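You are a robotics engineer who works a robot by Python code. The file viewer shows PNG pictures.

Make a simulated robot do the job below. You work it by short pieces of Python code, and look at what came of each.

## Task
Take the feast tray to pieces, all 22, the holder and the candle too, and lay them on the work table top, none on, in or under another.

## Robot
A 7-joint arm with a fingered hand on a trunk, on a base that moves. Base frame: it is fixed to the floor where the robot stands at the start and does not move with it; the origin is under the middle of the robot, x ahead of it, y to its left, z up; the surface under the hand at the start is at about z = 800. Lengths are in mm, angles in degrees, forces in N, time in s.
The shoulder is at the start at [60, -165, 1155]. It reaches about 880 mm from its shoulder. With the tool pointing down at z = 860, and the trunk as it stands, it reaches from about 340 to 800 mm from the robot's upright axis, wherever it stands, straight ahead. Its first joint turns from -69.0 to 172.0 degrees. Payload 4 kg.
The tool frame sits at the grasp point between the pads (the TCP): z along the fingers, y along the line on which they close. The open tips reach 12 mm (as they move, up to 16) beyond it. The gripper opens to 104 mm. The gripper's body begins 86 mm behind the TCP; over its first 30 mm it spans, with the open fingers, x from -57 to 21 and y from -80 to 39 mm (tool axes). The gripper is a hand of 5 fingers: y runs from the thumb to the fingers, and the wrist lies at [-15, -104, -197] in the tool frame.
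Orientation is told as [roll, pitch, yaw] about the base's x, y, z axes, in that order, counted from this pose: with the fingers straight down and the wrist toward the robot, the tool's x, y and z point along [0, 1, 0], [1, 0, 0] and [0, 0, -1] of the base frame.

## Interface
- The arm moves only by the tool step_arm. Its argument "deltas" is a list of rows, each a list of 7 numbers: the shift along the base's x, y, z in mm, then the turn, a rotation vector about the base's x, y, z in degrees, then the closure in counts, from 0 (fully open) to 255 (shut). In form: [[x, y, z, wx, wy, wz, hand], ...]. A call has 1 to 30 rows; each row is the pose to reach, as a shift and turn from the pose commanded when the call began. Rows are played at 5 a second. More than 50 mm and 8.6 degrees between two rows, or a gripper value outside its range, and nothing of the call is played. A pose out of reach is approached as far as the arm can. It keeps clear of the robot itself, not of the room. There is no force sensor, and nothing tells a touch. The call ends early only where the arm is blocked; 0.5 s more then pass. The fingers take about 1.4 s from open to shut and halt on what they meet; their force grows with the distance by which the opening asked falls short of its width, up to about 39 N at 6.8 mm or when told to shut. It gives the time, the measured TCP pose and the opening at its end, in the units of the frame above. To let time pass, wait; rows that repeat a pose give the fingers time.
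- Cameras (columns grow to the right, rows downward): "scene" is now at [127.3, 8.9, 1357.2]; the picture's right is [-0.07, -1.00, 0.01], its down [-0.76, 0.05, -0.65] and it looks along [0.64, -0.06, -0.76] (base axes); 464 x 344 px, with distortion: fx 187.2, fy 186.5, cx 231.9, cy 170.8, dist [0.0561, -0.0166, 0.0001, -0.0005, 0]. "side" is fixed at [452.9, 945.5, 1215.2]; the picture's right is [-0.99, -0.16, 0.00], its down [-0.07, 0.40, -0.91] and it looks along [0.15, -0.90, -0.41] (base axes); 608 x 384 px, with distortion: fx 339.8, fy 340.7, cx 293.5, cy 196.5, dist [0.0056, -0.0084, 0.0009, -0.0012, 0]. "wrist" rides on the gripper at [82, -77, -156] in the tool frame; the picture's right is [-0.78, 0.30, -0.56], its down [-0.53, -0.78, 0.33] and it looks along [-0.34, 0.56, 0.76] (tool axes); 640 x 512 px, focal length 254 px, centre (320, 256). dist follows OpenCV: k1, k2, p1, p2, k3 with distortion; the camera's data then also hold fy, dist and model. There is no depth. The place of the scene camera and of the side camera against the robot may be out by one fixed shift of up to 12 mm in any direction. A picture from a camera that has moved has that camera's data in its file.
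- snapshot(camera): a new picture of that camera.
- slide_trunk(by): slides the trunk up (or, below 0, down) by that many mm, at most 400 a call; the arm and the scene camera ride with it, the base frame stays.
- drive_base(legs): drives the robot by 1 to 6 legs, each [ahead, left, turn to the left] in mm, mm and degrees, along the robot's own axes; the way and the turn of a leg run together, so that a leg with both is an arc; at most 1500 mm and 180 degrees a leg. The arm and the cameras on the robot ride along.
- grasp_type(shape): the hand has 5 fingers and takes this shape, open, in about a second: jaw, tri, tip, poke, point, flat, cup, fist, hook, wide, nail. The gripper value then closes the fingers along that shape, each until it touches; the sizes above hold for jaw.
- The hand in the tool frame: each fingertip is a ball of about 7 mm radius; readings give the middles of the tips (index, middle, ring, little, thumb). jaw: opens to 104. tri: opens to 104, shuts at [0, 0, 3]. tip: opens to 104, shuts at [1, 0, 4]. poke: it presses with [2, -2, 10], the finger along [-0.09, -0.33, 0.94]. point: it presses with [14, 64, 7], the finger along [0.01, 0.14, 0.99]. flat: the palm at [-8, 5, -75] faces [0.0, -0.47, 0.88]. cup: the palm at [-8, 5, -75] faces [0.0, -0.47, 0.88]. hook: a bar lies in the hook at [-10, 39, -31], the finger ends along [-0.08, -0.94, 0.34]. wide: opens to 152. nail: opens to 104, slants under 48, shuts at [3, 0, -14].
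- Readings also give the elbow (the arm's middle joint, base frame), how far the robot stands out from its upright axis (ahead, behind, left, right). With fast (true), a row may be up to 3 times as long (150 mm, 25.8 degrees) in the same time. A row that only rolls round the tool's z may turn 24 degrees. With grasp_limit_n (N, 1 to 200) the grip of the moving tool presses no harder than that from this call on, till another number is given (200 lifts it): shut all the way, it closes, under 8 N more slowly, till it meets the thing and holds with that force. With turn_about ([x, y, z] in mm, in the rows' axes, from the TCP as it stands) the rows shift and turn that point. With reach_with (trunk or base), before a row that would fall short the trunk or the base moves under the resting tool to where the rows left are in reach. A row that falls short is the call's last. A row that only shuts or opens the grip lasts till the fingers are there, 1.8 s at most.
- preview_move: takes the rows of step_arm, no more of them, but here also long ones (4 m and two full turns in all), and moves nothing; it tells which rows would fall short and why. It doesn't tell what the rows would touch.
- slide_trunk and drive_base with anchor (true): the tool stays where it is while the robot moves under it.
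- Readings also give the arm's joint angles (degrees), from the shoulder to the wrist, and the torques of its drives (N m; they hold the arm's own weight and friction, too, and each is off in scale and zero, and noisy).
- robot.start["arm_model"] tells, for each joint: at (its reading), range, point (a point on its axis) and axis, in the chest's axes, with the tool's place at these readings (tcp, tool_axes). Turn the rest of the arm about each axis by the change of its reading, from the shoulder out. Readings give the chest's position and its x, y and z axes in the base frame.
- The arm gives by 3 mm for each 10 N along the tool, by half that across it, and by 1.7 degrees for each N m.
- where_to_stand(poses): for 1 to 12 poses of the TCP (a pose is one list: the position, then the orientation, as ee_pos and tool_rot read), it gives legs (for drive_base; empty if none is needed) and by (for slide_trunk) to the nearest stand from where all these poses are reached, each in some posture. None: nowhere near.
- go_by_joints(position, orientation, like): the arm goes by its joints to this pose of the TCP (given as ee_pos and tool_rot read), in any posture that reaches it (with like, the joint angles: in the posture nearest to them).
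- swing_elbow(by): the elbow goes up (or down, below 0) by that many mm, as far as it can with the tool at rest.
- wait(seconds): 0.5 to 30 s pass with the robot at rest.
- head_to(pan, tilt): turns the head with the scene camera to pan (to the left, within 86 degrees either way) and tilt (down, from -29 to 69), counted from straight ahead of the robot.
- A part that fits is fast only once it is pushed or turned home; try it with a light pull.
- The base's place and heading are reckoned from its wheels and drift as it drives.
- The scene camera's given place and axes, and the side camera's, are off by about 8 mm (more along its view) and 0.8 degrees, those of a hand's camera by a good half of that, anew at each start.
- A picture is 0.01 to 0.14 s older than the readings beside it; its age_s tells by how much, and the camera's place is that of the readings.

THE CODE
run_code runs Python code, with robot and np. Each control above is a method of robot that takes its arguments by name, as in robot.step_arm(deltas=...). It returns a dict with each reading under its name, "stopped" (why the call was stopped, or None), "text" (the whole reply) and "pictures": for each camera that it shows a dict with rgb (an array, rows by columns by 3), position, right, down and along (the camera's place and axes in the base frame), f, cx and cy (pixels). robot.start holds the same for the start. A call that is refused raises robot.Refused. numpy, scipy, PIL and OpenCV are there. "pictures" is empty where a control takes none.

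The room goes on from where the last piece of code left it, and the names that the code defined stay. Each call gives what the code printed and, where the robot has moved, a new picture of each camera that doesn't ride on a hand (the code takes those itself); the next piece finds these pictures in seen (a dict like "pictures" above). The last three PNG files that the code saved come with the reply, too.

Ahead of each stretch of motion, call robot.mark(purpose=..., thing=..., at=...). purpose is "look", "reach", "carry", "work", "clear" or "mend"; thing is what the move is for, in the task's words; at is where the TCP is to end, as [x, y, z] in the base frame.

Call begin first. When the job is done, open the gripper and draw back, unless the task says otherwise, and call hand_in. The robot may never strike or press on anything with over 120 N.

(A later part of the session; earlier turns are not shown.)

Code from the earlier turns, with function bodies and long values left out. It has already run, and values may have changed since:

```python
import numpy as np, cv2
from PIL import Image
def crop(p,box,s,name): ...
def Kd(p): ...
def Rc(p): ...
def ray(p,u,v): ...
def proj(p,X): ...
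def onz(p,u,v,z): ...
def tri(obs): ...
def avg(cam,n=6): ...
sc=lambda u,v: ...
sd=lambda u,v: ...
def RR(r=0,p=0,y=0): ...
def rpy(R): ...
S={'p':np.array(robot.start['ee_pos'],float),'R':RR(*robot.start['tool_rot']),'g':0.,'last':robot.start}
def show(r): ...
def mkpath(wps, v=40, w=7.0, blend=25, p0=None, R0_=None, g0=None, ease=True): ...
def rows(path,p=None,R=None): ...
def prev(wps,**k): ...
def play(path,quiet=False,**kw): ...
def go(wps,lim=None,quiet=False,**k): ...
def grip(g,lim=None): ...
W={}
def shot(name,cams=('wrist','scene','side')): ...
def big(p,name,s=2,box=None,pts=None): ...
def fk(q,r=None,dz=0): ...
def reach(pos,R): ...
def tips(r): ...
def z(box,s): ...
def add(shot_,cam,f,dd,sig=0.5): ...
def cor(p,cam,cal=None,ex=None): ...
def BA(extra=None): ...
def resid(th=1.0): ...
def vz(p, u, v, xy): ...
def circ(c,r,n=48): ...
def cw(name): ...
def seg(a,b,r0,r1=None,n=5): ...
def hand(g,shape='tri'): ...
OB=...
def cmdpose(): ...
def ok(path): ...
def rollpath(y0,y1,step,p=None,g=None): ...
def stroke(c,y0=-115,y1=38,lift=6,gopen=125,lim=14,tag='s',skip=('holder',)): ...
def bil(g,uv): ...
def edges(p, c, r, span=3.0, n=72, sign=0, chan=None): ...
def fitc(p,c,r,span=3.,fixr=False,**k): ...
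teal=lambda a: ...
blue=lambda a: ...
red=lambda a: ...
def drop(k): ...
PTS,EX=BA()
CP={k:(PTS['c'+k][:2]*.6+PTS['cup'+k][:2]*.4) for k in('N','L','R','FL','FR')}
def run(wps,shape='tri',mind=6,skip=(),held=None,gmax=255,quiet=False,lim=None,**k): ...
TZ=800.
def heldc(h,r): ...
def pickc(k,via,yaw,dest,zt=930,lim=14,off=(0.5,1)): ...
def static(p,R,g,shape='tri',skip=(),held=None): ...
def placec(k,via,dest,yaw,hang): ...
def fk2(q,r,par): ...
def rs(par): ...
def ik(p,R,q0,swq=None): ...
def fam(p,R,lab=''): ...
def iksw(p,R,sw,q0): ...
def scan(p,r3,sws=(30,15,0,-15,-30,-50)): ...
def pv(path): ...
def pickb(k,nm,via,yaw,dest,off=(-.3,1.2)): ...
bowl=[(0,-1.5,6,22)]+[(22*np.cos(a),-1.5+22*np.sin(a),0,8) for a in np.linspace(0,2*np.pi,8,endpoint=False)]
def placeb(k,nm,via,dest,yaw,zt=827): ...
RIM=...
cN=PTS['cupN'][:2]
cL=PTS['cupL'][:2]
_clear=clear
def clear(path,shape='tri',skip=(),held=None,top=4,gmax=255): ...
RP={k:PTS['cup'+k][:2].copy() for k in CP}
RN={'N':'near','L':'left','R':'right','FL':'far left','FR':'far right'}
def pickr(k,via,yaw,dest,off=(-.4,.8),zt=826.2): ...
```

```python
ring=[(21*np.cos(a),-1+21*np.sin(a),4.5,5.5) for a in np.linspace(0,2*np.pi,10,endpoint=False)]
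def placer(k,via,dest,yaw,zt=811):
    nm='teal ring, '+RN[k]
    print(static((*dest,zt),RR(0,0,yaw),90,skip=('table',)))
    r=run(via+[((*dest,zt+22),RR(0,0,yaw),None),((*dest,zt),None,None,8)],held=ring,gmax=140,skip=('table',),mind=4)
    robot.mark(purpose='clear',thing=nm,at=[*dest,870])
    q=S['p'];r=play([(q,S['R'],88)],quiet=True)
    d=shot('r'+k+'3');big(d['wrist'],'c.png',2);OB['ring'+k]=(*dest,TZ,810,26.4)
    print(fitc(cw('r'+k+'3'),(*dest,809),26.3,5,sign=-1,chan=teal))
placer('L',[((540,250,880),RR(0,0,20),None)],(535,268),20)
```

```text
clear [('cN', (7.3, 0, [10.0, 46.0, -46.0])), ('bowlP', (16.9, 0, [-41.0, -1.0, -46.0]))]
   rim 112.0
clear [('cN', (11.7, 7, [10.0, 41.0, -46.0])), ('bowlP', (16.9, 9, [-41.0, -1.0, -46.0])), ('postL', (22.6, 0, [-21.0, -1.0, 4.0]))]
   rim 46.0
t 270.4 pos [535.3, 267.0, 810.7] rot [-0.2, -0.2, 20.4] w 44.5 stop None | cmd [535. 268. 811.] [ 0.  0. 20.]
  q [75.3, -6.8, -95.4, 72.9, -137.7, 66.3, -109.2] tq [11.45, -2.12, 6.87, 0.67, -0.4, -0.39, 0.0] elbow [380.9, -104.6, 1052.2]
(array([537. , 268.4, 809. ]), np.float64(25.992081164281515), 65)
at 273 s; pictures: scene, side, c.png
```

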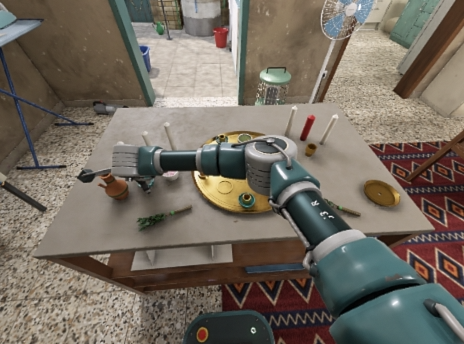

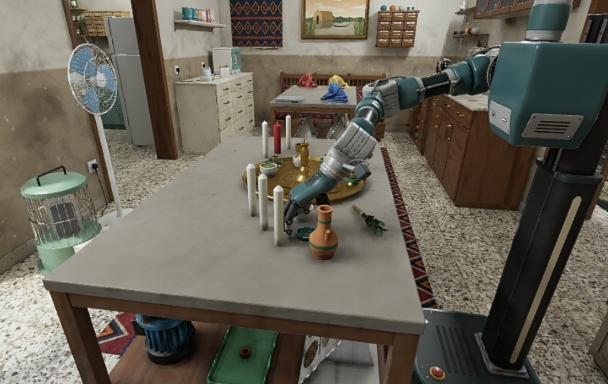

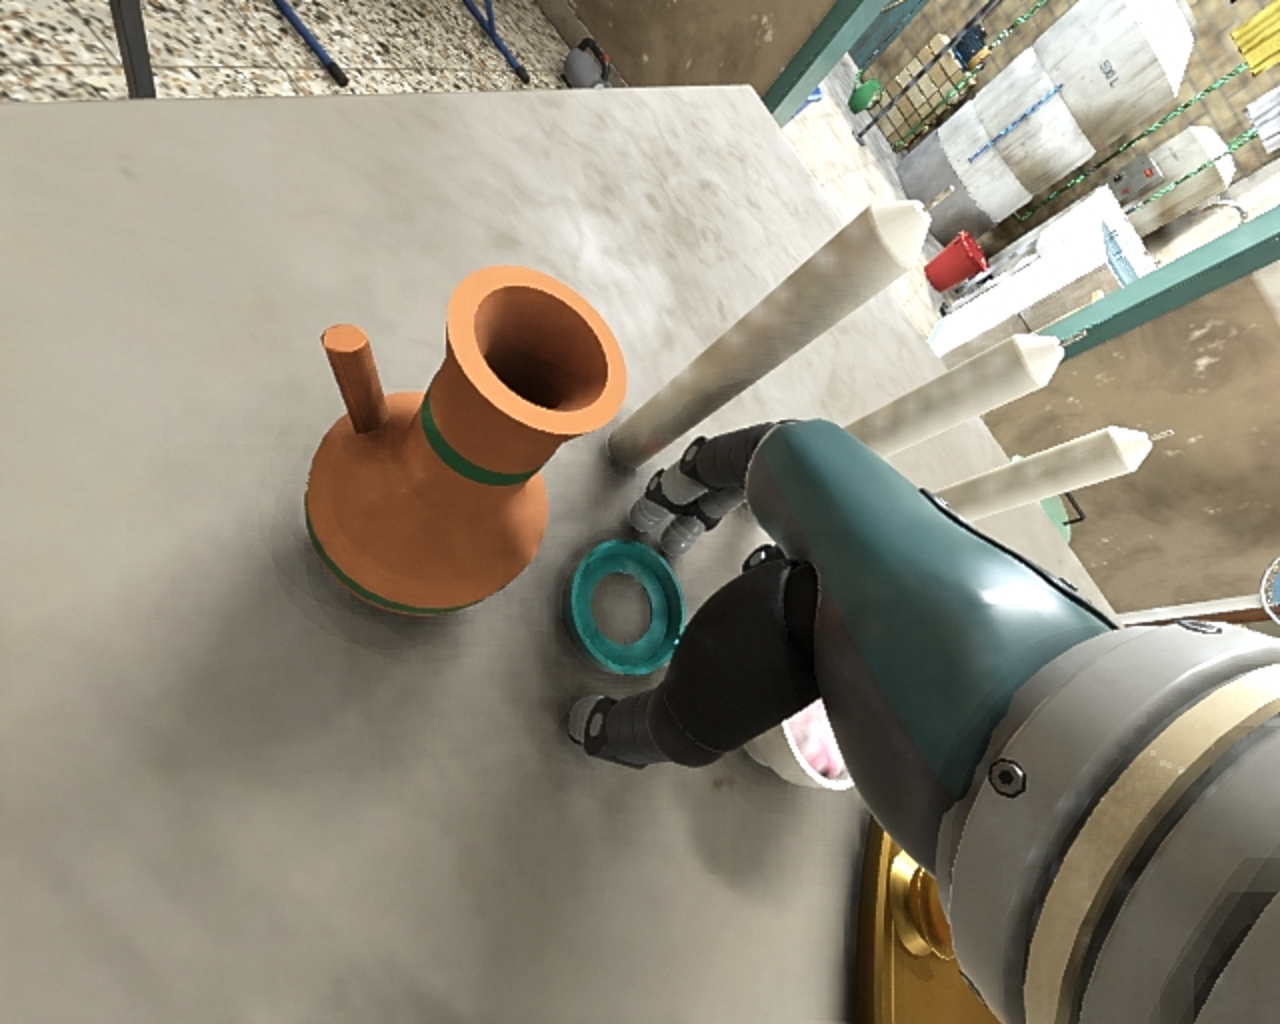

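```python
OB['ringL']=(537,268,TZ,810,26.4);OB['bowlP']=(561,186,TZ,837,29.5)
def gap(xy,rad,skip=()):
    g=[np.hypot(xy[0]-o[0],xy[1]-o[1])-o[4]-rad for k,o in OB.items() if o[2]<=TZ+1 and k not in skip]
    ex=312+(500-xy[1])/1110*15
    return min(min(g),xy[0]-ex-rad,xy[1]+610-rad)
def hclear(p,R,g,shape='tri',up=(0,40,80)):
    H=hand(g,shape);m=1e9
    O=np.array([o for k,o in OB.items() if k not in('tray',)]+[(592,-82.5,TZ,816,200)])
    for u in up:
        X=np.array(p)+[0,0,u]+H[:,:3]@R.T
        dr=np.hypot(X[:,0,None]-O[:,0],X[:,1,None]-O[:,1])-O[:,4];dz=np.maximum(O[:,2]-X[:,2,None],X[:,2,None]-O[:,3])
        dd=np.where((dr<0)&(dz<0),np.maximum(dr,dz),np.hypot(np.maximum(dr,0),np.maximum(dz,0)))-H[:,3,None];m=min(m,dd.min())
    return m
def search(xs,ys,yaws,rad,zt,g,n=6):
    L=[]
    for x in xs:
        for y in ys:
            gp=gap((x,y),rad)
            if gp<15: continue
            for yw in yaws: 
                h=hclear((x,y,zt),RR(0,0,yw),g);L.append((round(min(gp,h*1.3),1),x,y,yw,round(gp),round(h)))
    L.sort(reverse=True);out=[]
    for l in L:
        if all(np.hypot(l[1]-o[1],l[2]-o[2])>35 for o in out): out.append(l)
        if len(out)>=n:break
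    for o in out: print(o,reach((o[1],o[2],zt),RR(0,0,o[3]))['text'].split('\n')[0][:70])
search(range(350,680,10),range(0,380,10),(0,15,30,45),26.4,811,88)
```

```text
(np.float64(35.4), 380, 370, 30, 40, 27) every row is in reach
(np.float64(33.1), 380, 330, 45, 39, 25) every row is in reach
(25.5, 370, 50, 45, 26, 24) every row is in reach
(np.float64(18.2), 470, 200, 45, 28, 14) every row is in reach
(16.1, 360, 90, 45, 16, 13) every row is in reach
(np.float64(15.4), 360, 300, 45, 15, 14) every row is in reach
at 273 s; pictures: scene, side
```

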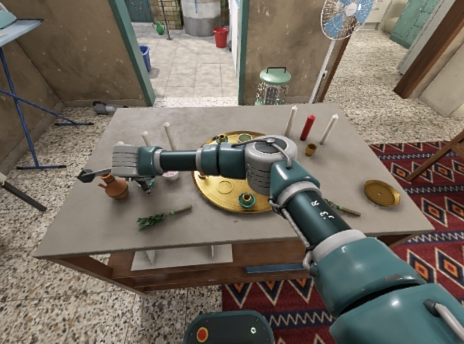

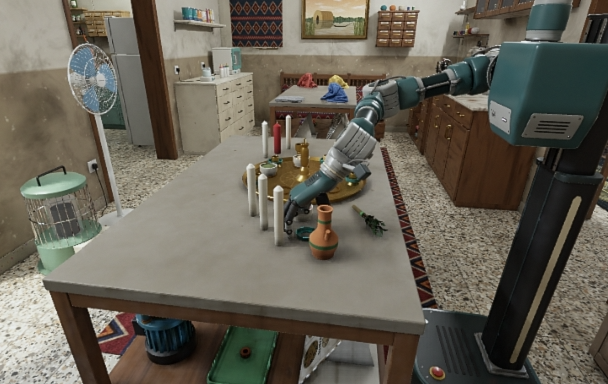

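```python
pickr('FL',[((534,267,828),None,None,18),((520,255,880),None,None,30),((590,90,900),RR(0,0,-2),None)],-25,(470,200),off=(0,1.2))
```

```text
clear [('table', (1.8, 0, [8.0, 41.0, 4.0])), ('ringL', (6.0, 0, [-9.0, 41.0, 4.0])), ('cN', (7.3, 0, [10.0, 47.0, -46.0]))]
   rim 1.8
Traceback (most recent call last):
  File "code75", line 2, in <module>
    pickr('FL',[((534,267,828),None,None,18),((520,255,880),None,None,30),((590,90,900),RR(0,0,-2),None)],-25,(470,200),off=(0,1.2))
    ~~~~~^^^^^^^^^^^^^^^^^^^^^^^^^^^^^^^^^^^^^^^^^^^^^^^^^^^^^^^^^^^^^^^^^^^^^^^^^^^^^^^^^^^^^^^^^^^^^^^^^^^^^^^^^^^^^^^^^^^^^^^^^^^
  File "code72", line 18, in pickr
    r=run(via+[((*c,875),RR(0,0,yaw),85),((*c,850),None,None),((*c,zt),None,None,16)],mind=2)
  File "code33", line 6, in run
    assert c>mind,'too close'
           ^^^^^^
AssertionError: too close
at 273 s; pictures: scene, side
```

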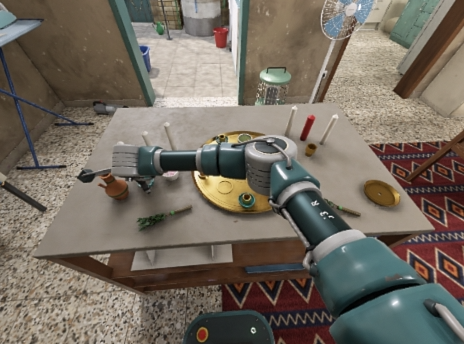

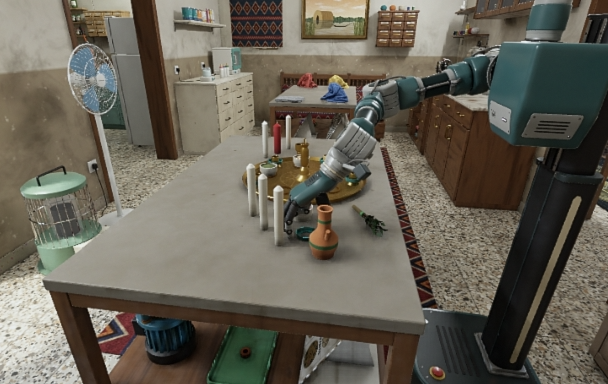

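```python
import inspect
def pickr(k,via,yaw,dest,off=(-.4,.8),zt=826.2):
    c=RP[k]+off;nm='teal ring, '+RN[k]
    robot.mark(purpose='reach',thing=nm,at=[*c,zt])
    r=run(via+[((*c,875),RR(0,0,yaw),90),((*c,850),None,None),((*c,zt),None,None,16)],mind=3,skip=('table',))
    r=grip(255,lim=9);shot('r'+k+'1',('wrist',))
    assert 40<r['width']<56
    robot.mark(purpose='carry',thing=nm,at=[*dest,811])
    r=go([(S['p']+[0,0,26],None,None,11),(S['p']+[0,0,45],None,None,22)]);print(r['fingertips']);drop('cup'+k)
    d=shot('r'+k+'2');im=Image.new('RGB',(1500,750))
    im.paste(big(W['r'+k+'1']['wrist'],None,5,(230,220,380,370)),(0,0));im.paste(big(d['wrist'],None,5,(230,220,380,370)),(750,0));im.save('a.png')
pickr('FL',[((534,267,828),None,None,18),((520,255,880),None,None,30),((590,90,900),RR(0,0,-5),None)],-33,(470,200),off=(0,1.2))
```

```text
clear [('ringL', (6.0, 0, [-9.0, 41.0, 4.0])), ('cupFL', (6.9, 14, [-9.0, 41.0, 4.0])), ('cN', (7.3, 0, [10.0, 47.0, -46.0]))]
   rim 5.0
t 277.1 pos [728.5, 0.1, 827.7] rot [0.0, 0.1, -32.6] w 66.7 stop None | cmd [728.1  -0.  826.2] [  0.   0. -33.]
  q [78.0, 3.2, -89.7, 44.6, -134.6, 73.6, -97.0] tq [14.86, 0.51, 4.78, 0.19, -0.65, -0.1, 0.06] elbow [394.5, -163.2, 1069.0]
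t 278.9 pos [727.9, -0.4, 826.4] rot [-0.1, -0.1, -32.7] w 44.7 stop None | cmd [728.1  -0.  826.2] [  0.   0. -33.]
  q [78.0, 3.3, -89.8, 44.8, -134.7, 73.6, -97.0] tq [15.0, -0.05, 4.97, 0.21, -0.58, -0.26, -0.01] elbow [395.5, -165.1, 1067.7]
  tips [[9.1, 29.1, 3.4], [-9.0, 28.3, 3.1], [-24.9, -6.8, -60.5], [-35.8, -6.6, -65.8], [-0.1, -30.4, 3.0]]
t 280.3 pos [728.6, -0.8, 871.8] rot [-0.1, -0.1, -32.7] w 44.0 stop None | cmd [728.1  -0.  871.2] [  0.   0. -33.]
  q [81.4, 5.0, -87.4, 48.7, -133.7, 78.4, -98.3] tq [15.09, -0.4, 5.64, 0.23, -0.52, -0.38, -0.01] elbow [398.5, -178.7, 1088.9]
[[9.1, 29.1, 3.4], [-8.4, 29.3, 3.6], [-25.4, -4.6, -65.3], [-36.7, -5.2, -71.1], [-0.1, -30.4, 3.0]]
at 280 s; pictures: scene, side, a.png
```

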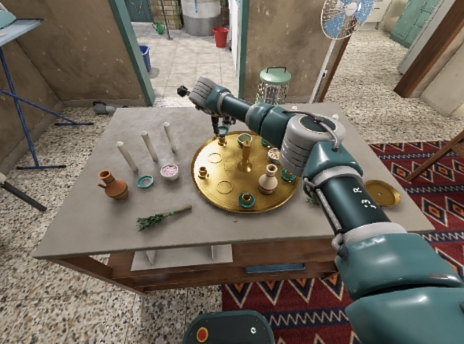

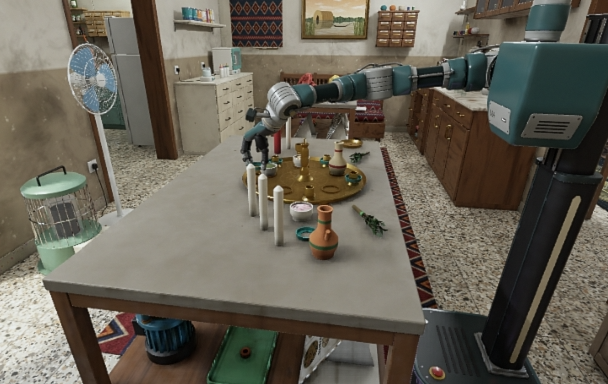

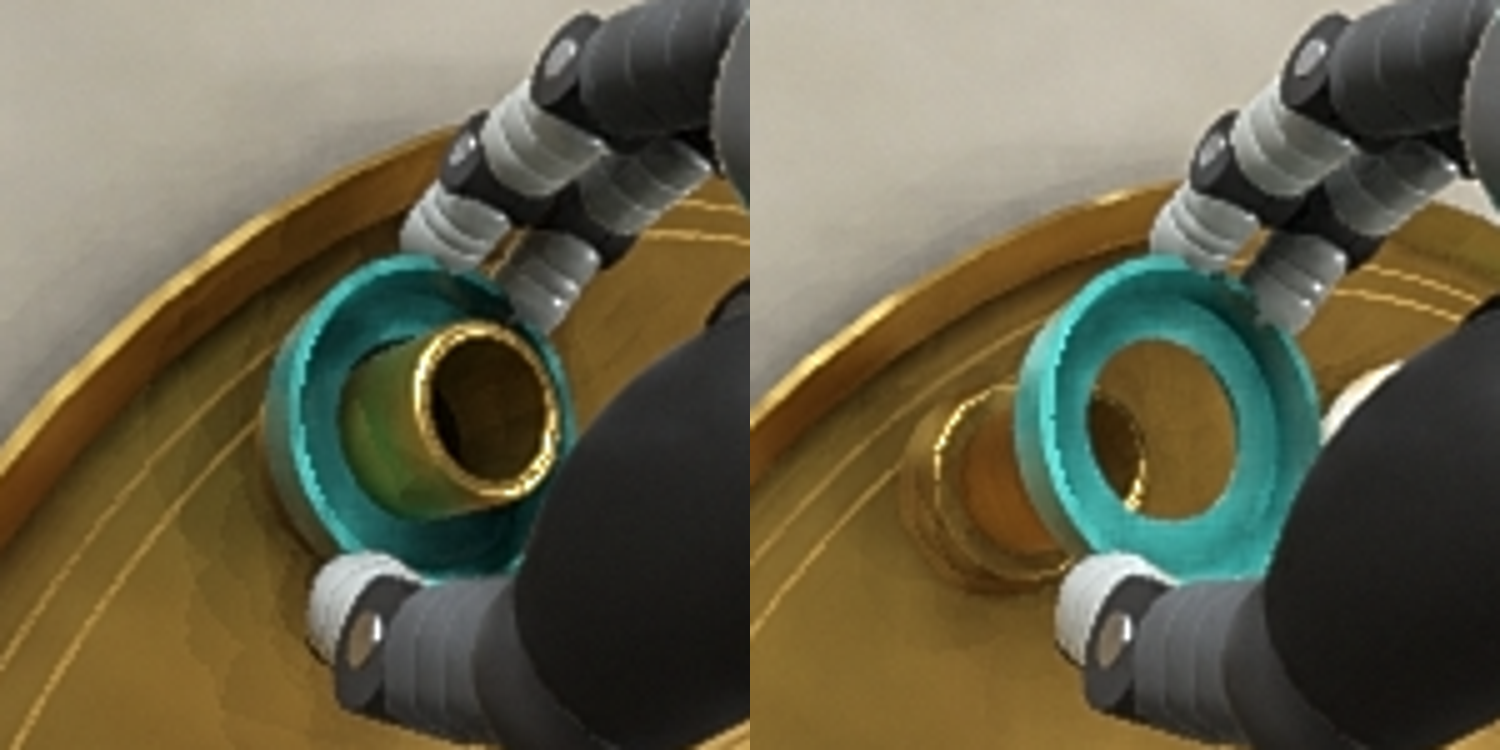

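```python
q=cor(W['rFL2']['scene'],'scene');print([onz(q,u,v,808) for u,v in[(191,207),(139,226),(358,215),(307,199)]])
placer('FL',[((620,70,890),RR(0,0,0),None),((478,190,875),RR(0,0,42),None)],(472,198),45)
```

```text
[array([424.2, 105.2, 808. ]), array([371.5, 248.8, 808. ]), array([ 371.3, -406.6,  808. ]), array([ 433.9, -270.4,  808. ])]
clear [('lyO1', (14.2, 0, [0.0, -50.0, -21.0])), ('bowlP', (16.1, 0, [-41.0, 20.0, -45.0]))]
   rim 68.1
clear [('bowlP', (16.1, 15, [-41.0, 20.0, -45.0])), ('lyO1', (22.4, 15, [0.0, -39.0, -21.0])), ('lyO2', (22.5, 15, [0.0, -39.0, -21.0]))]
   rim 50.1
t 283.8 pos [473.4, 197.8, 812.5] rot [-0.3, -0.1, 45.2] w 44.0 stop None | cmd [472. 198. 811.] [ 0.  0. 45.]
  q [74.6, 11.4, -96.2, 96.9, -134.7, 56.9, -127.4] tq [10.93, 0.05, 6.96, 1.07, -0.16, -0.43, 0.06] elbow [383.4, -213.3, 1048.9]
(array([474.8, 197. , 809. ]), np.float64(26.166860350718164), 61)
at 286 s; pictures: scene, side, c.png
```

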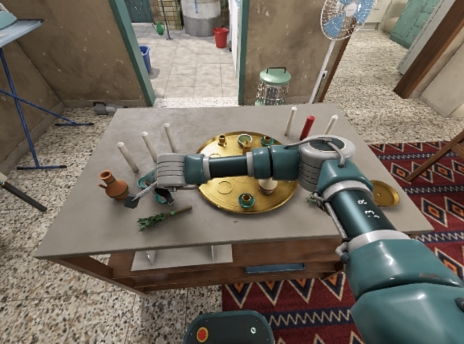

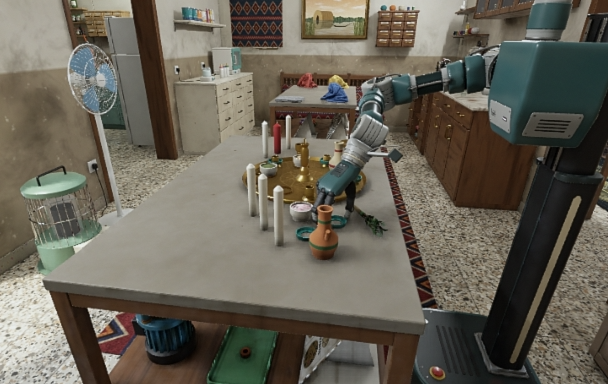

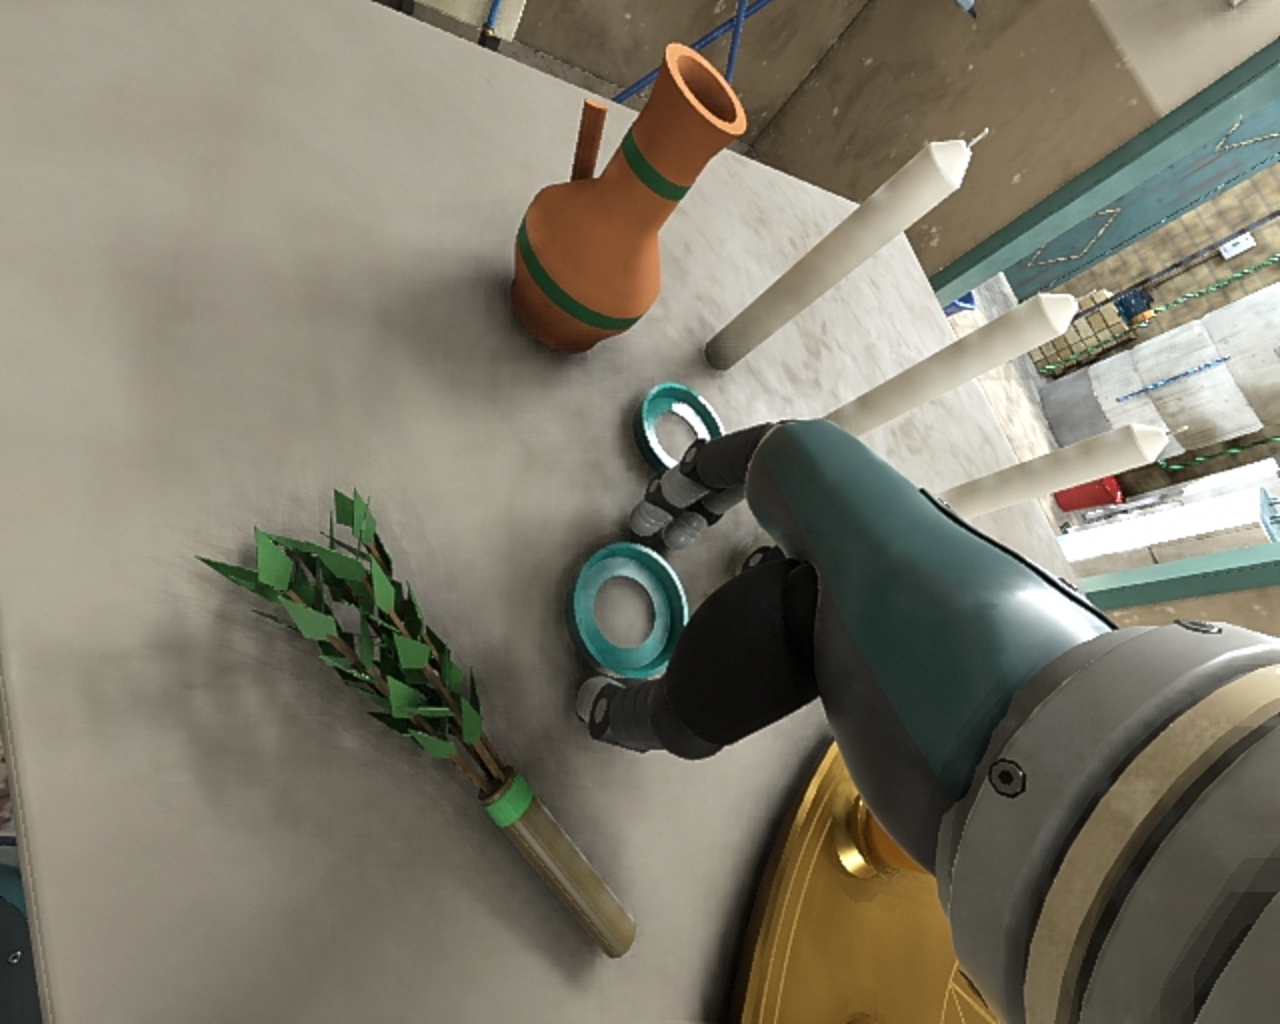

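```python
OB['ringFL']=(474.5,197,TZ,810,26.4)
for y in (35,45,55,-50): print(y,static((*RP['N'],826),RR(0,0,y),90,skip=('cupN','tray','table','postN')).replace('\n',' '))
pickr('N',[((472,198,835),None,None,18),((465,160,875),None,None,30)],47,(372,48),off=(-0.5,1.2))
```

```text
35 clear [('jugW', (13.4, 0, [-41.0, -1.0, -46.0])), ('jugWn', (25.5, 0, [-40.0, 10.0, -106.0]))]    rim 1.3
45 clear [('jugW', (12.9, 0, [-41.0, -8.0, -47.0])), ('jugWn', (25.4, 0, [-41.0, -15.0, -70.0]))]    rim 4.3
55 clear [('jugW', (13.7, 0, [-41.0, -8.0, -47.0])), ('jugWn', (24.1, 0, [-41.0, -15.0, -70.0]))]    rim 8.4
-50 clear [('jugW', (-0.9, 0, [-8.0, 53.0, -38.0])), ('jugWn', (12.1, 0, [-7.0, 54.0, -46.0]))]    rim 2.8
clear [('cupN', (5.7, 12, [0.0, -41.0, 3.0])), ('ringFL', (6.6, 0, [-9.0, 41.0, 4.0])), ('tray', (12.2, 12, [8.0, 41.0, 4.0]))]
   rim 4.8
t 288.7 pos [434.4, -68.1, 826.8] rot [-0.3, 0.0, 47.3] w 67.5 stop None | cmd [433.5 -68.2 826.2] [ 0.  0. 47.]
  q [75.0, 58.7, -96.2, 124.1, -124.1, 44.7, -151.4] tq [8.03, 1.63, 6.24, 1.32, -0.06, -0.46, 0.05] elbow [245.4, -444.3, 1084.0]
t 290.9 pos [433.7, -68.2, 824.7] rot [-0.3, 0.0, 47.3] w 42.8 stop None | cmd [433.5 -68.2 826.2] [ 0.  0. 47.]
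  q [74.9, 58.9, -96.2, 124.0, -124.0, 44.6, -151.6] tq [8.91, 3.03, 7.45, 0.72, -0.1, -0.6, 0.02] elbow [243.3, -447.0, 1087.4]
  tips [[9.7, 27.0, 3.3], [-9.3, 27.8, 4.4], [-25.5, -6.1, -62.9], [-36.9, -7.1, -68.2], [0.5, -32.6, 2.2]]
t 292.3 pos [432.3, -68.9, 870.1] rot [-0.3, 0.1, 47.3] w 42.4 stop None | cmd [433.5 -68.2 871.2] [ 0.  0. 47.]
  q [80.0, 60.1, -94.3, 126.6, -117.4, 48.5, -152.9] tq [9.02, 1.3, 7.83, 0.82, -0.12, -0.8, 0.03] elbow [244.6, -449.8, 1103.1]
[[9.0, 25.5, 3.8], [-9.3, 27.8, 4.4], [-25.2, -4.8, -66.6], [-37.5, -6.0, -71.5], [-1.0, -32.5, 2.6]]
at 292 s; pictures: scene, side, a.png
```

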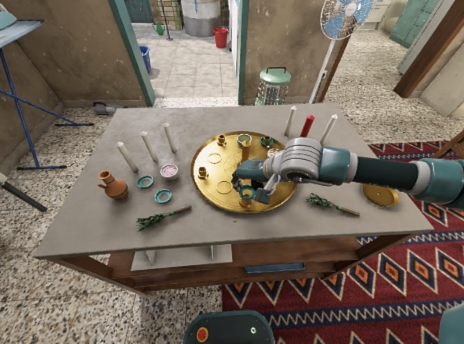

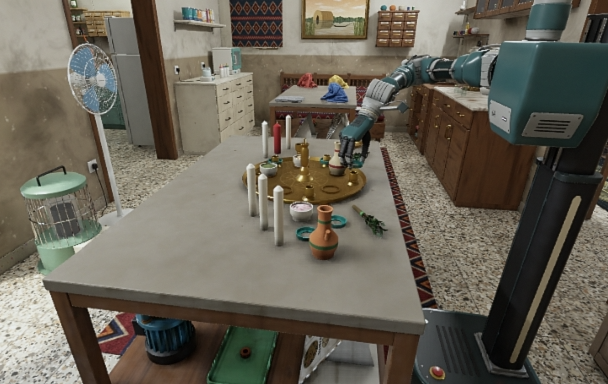

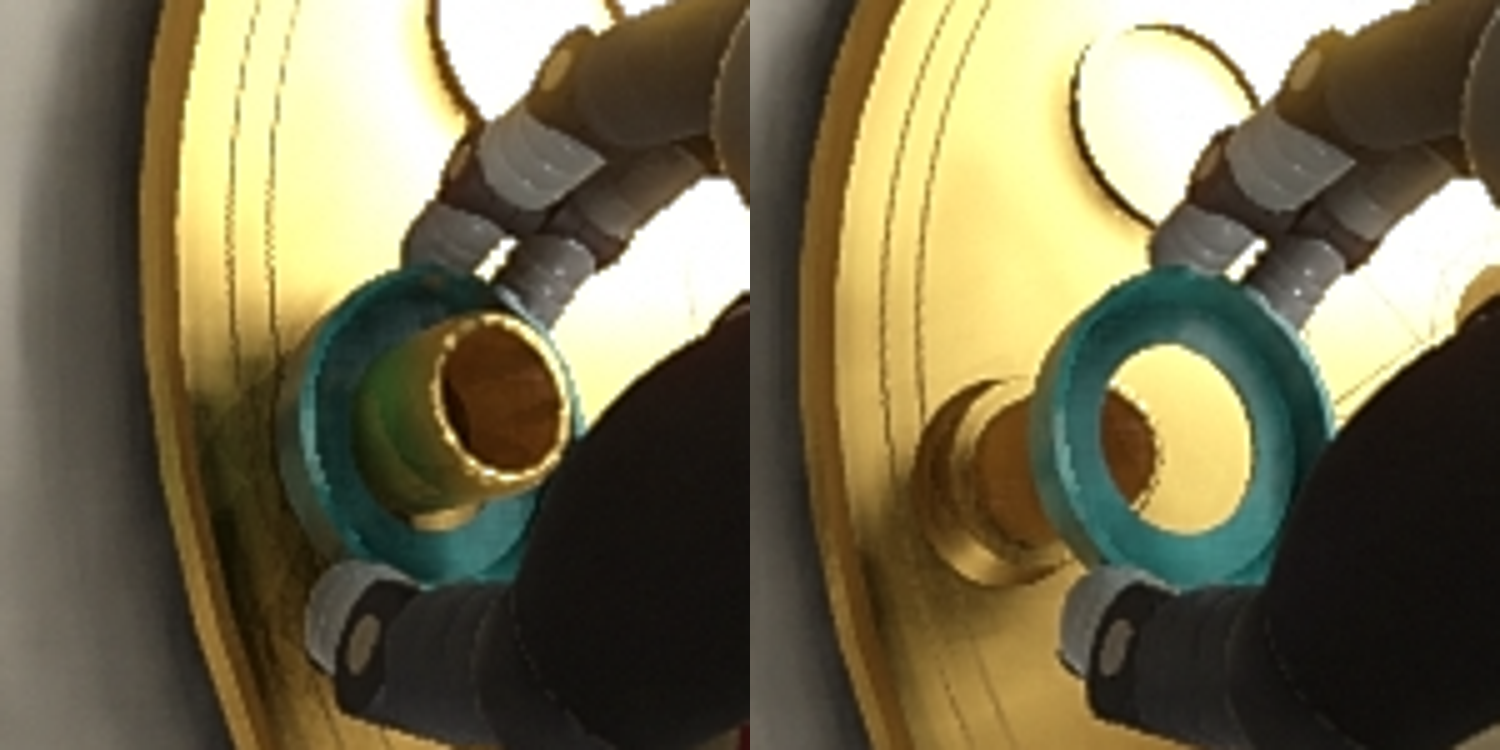

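```python
placer('N',[((376,40,868),RR(0,0,47),None)],(372,46),47,zt=811.5)
```

```text
clear [('lyO0', (25.7, 0, [8.0, 47.0, -14.0])), ('tray', (32.8, 0, [-9.0, 41.0, 4.0]))]
   rim 31.8
clear [('postN', (21.5, 1, [-21.0, -1.0, 4.0])), ('tray', (29.3, 7, [-21.0, -1.0, 4.0])), ('jugWn', (31.7, 0, [-41.0, -8.0, -47.0]))]
   rim 28.6
t 294.2 pos [371.2, 45.4, 811.5] rot [-0.3, 0.0, 47.3] w 42.5 stop None | cmd [372.   46.  811.5] [ 0.  0. 47.]
  q [70.2, 40.1, -97.8, 130.1, -144.1, 59.7, -125.5] tq [8.79, 1.64, 6.41, 1.61, -0.27, -0.5, 0.01] elbow [316.0, -369.1, 1044.5]
(array([375.5,  44.6, 809. ]), np.float64(25.92340176586388), 57)
at 296 s; pictures: scene, side, c.png
```

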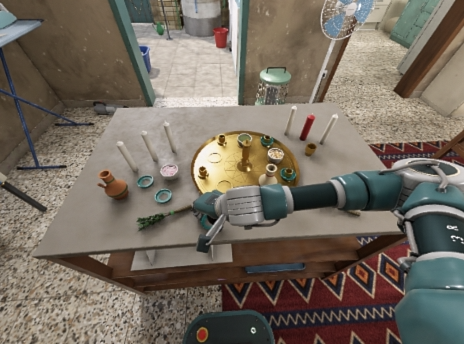

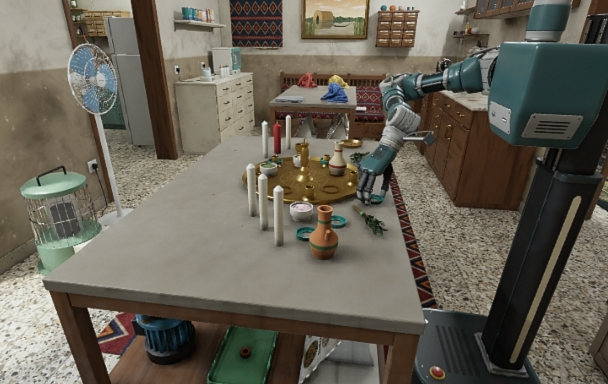

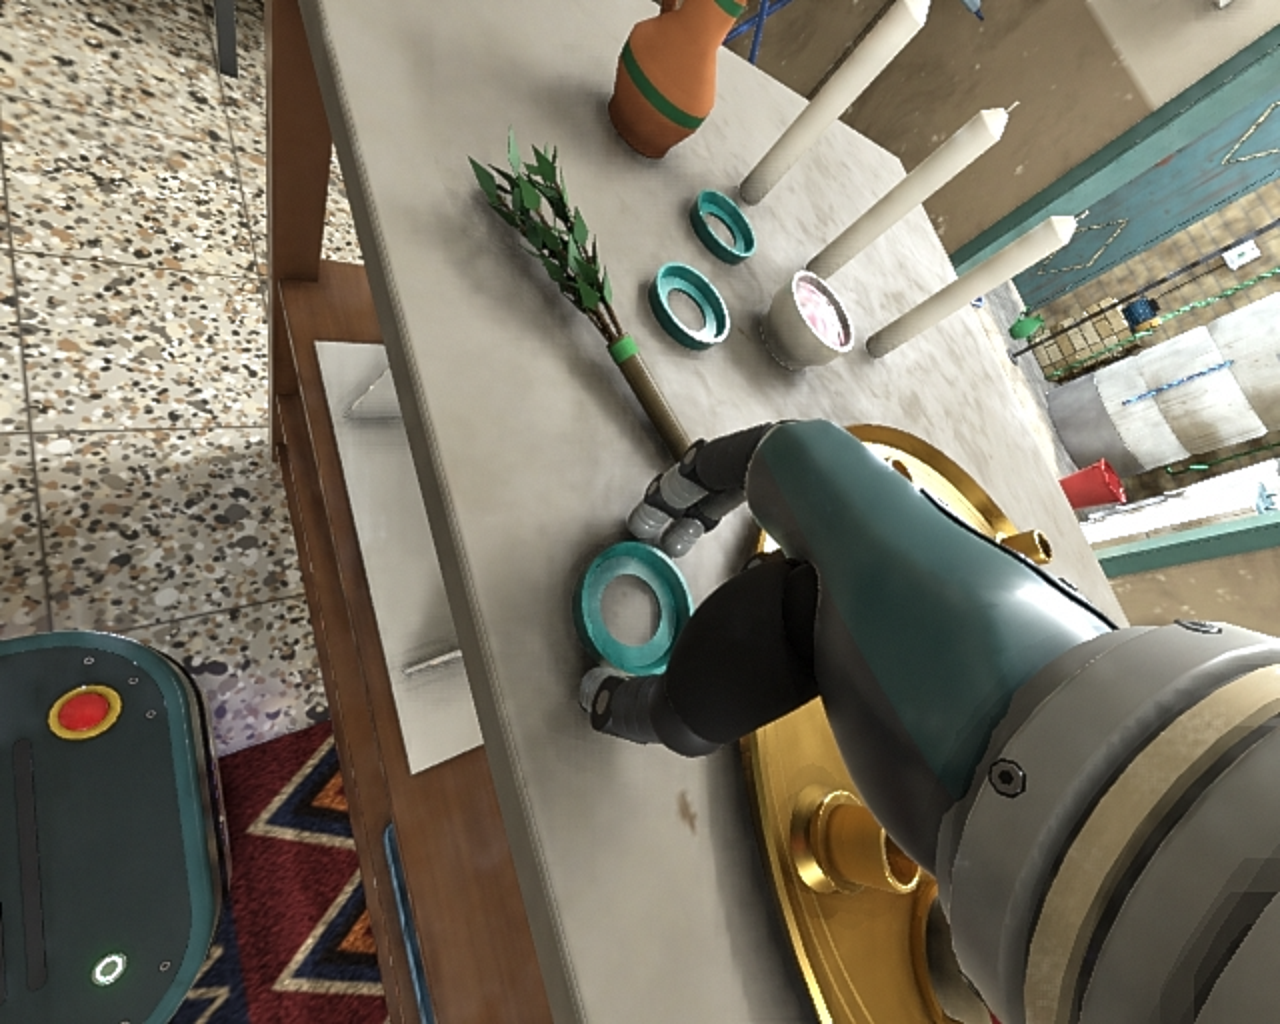

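```python
print(S['last']['fingertips'],S['last']['ee_pos'])
OB['ringN']=(375,45,TZ,810,26.4)
JW=np.array([487.8,-145.8])
robot.mark(purpose='reach',thing='white jug',at=[*JW,897])
c=JW+[-.7,1.2]
r=run([((372,46,815),None,None,3),((372,46,850),None,None,22),((420,-40,950),RR(0,0,20),110),((*c,955),RR(0,0,0),125),((*c,930),None,None),((*c,897),None,130,22)],mind=3,skip=('table',))
r=grip(255,lim=14)
d=shot('jW1');big(d['wrist'],'a.png',2)
robot.mark(purpose='carry',thing='white jug',at=[625,-500,893])
r=go([(S['p']+[0,0,12],None,None,8),(S['p']+[0,0,62],None,None,25)]);print(r['fingertips'])
drop('jugW jugWn')
d=shot('jW2')
Bs=avg('side',3);big(cor(Bs,'side'),'b.png',10,(290,100,390,210),np.r_[circ((*JW,865),21,24),circ((*JW,973),15,24)])
```

```text
[[8.0, 36.7, 3.8], [-8.1, 38.5, 2.9], [-24.9, -6.3, -61.3], [-36.2, -7.5, -68.1], [-0.7, -33.9, 2.8]] [371.5, 45.9, 811.2]
clear [('ringN', (6.3, 0, [-9.0, 41.0, 4.0])), ('jugWn', (9.2, 13, [0.0, -32.0, 3.0])), ('jugW', (24.0, 13, [0.0, -32.0, 3.0]))]
   rim 31.9
t 299.6 pos [488.7, -146.3, 897.3] rot [0.0, -0.1, 0.3] w 51.4 stop None | cmd [ 487.1 -144.6  897. ] [0. 0. 0.]
  q [81.5, 61.1, -88.3, 126.0, -130.8, 73.0, -109.2] tq [8.54, 0.81, 7.65, 0.3, -0.61, -0.45, 0.07] elbow [240.6, -452.5, 1098.3]
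t 301.8 pos [488.5, -146.1, 896.9] rot [0.0, -0.1, 0.3] w 19.0 stop None | cmd [ 487.1 -144.6  897. ] [0. 0. 0.]
  q [81.4, 61.1, -88.3, 126.0, -130.9, 73.0, -109.2] tq [9.01, 1.65, 8.24, 0.23, -0.6, -0.43, 0.03] elbow [240.6, -452.5, 1098.3]
  tips [[8.1, 16.3, 3.7], [-9.1, 15.2, 3.7], [-25.5, -6.8, -61.4], [-35.8, -7.9, -67.0], [0.7, -17.9, 3.4]]
t 303.2 pos [488.1, -146.4, 959.0] rot [-0.1, 0.1, 0.3] w 18.3 stop None | cmd [ 487.1 -144.6  959. ] [0. 0. 0.]
  q [87.8, 60.9, -83.2, 126.1, -120.9, 78.9, -113.0] tq [9.46, 0.74, 8.25, -0.35, -0.62, -0.45, 0.08] elbow [243.1, -452.4, 1121.4]
[[8.4, 16.1, 3.3], [-9.1, 15.2, 3.7], [-24.8, -4.4, -65.9], [-37.0, -6.1, -70.0], [0.7, -17.9, 3.4]]
at 303 s; pictures: scene, side, a.png, b.png
```

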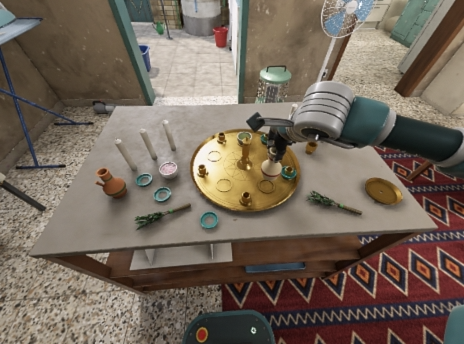

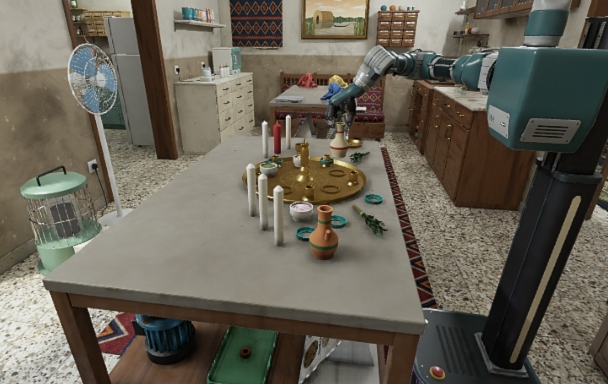

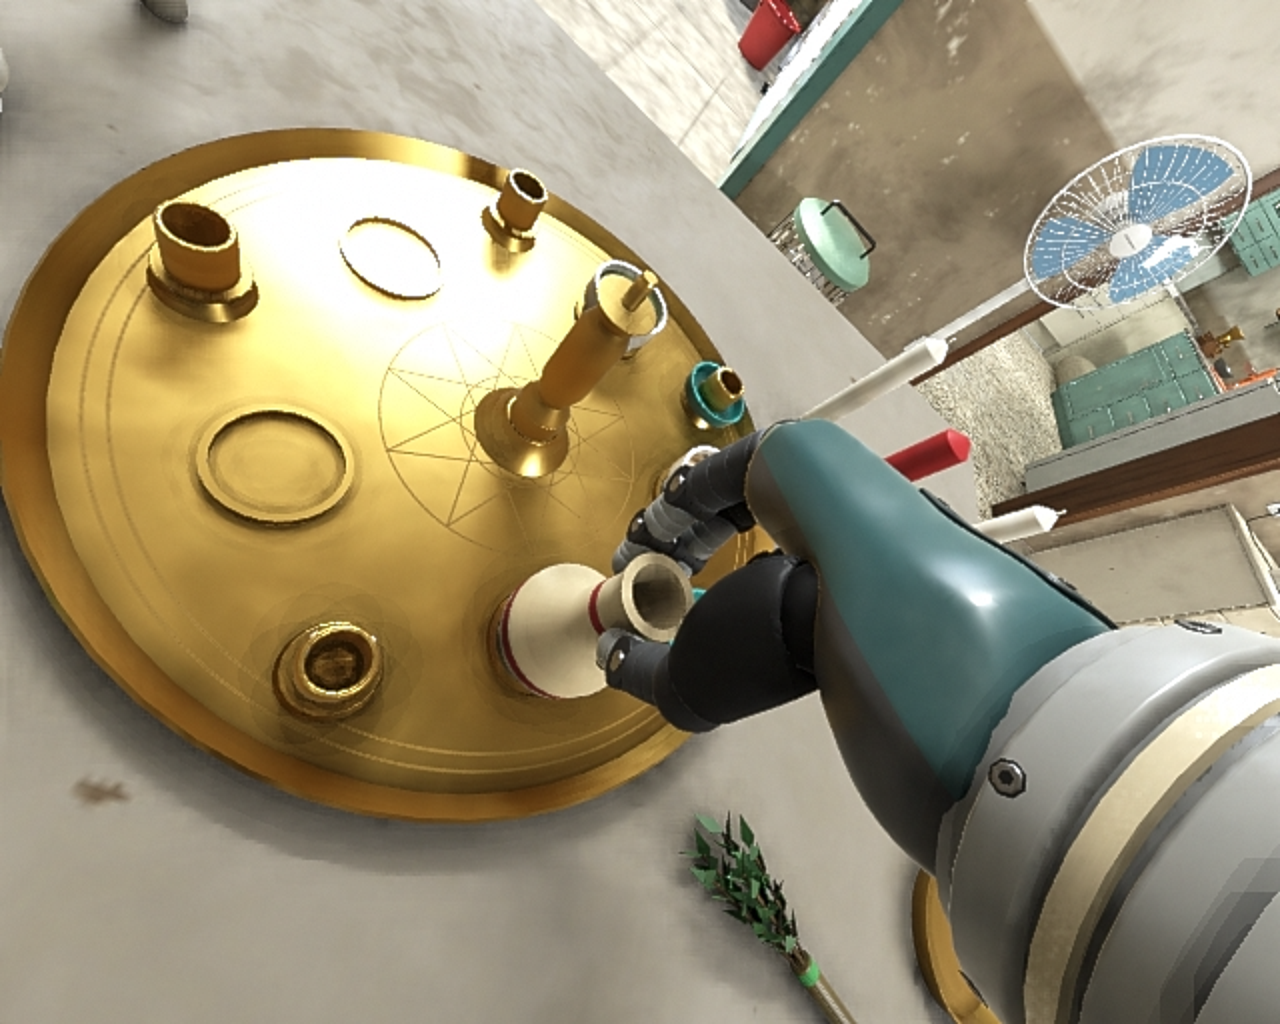

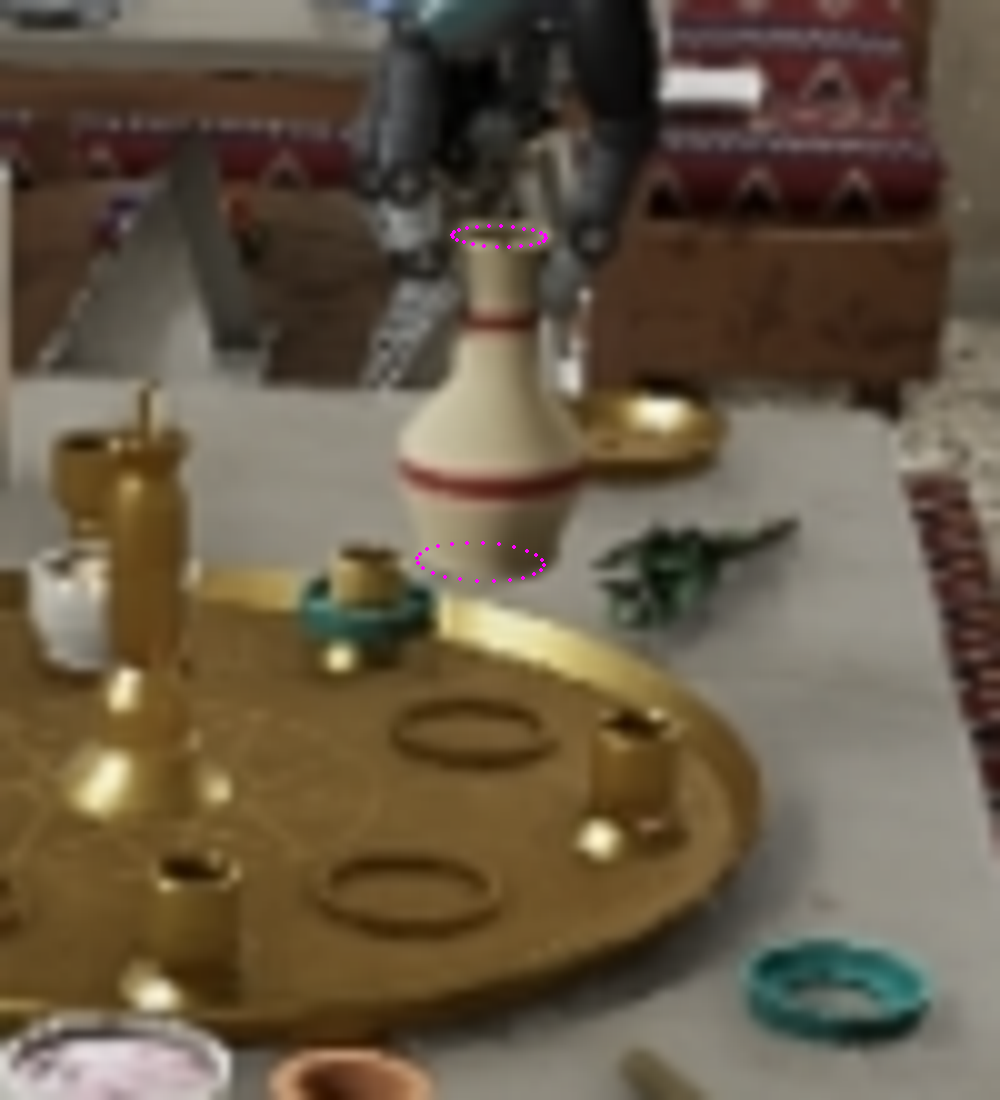

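```python
jug=[(0,-1,64,31),(0,-1,45,26),(0,-2,75,22)]
dest=(650,-522)
r=run([((540,-290,968),RR(0,-1,-10),None),((640,-512,940),RR(0,-1.5,-26),None),((*dest,912),None,None),((*dest,892.5),None,None,8)],held=jug,gmax=205)
robot.mark(purpose='clear',thing='white jug',at=[*dest,945])
q=S['p'];r=play([(q,S['R'],180),(q,S['R'],125)])
d=shot('jW3');big(d['wrist'],'a.png',2)
OB['jugW']=(*dest,TZ,862,32);OB['jugWn']=(*dest,862,910,15.5)
```

```text
clear [('postR', (28.0, 2, [0.0, -2.0, 75.0])), ('cupR', (39.7, 2, [0.0, -2.0, 75.0])), ('holder', (42.7, 7, [0.0, -1.0, 64.0]))]
   rim 53.7
t 307.3 pos [650.5, -523.1, 892.8] rot [-0.3, -1.4, -25.6] w 18.6 stop None | cmd [ 650.  -522.   892.5] [  0.   -1.5 -26. ]
  q [81.3, 61.4, -84.7, 57.4, -109.3, 51.3, -151.8] tq [11.24, 1.9, 7.89, -0.34, -0.09, -1.04, -0.01] elbow [239.6, -455.5, 1099.8]
t 309.3 pos [650.5, -523.1, 892.3] rot [-0.3, -1.4, -25.6] w 52.4 stop None | cmd [ 650.  -522.   892.5] [  0.   -1.5 -26. ]
  q [81.3, 61.3, -84.7, 57.3, -109.2, 51.2, -151.9] tq [11.21, 2.48, 7.19, 0.07, -0.13, -0.87, 0.02] elbow [239.6, -455.5, 1099.8]
at 309 s; pictures: scene, side, a.png
```

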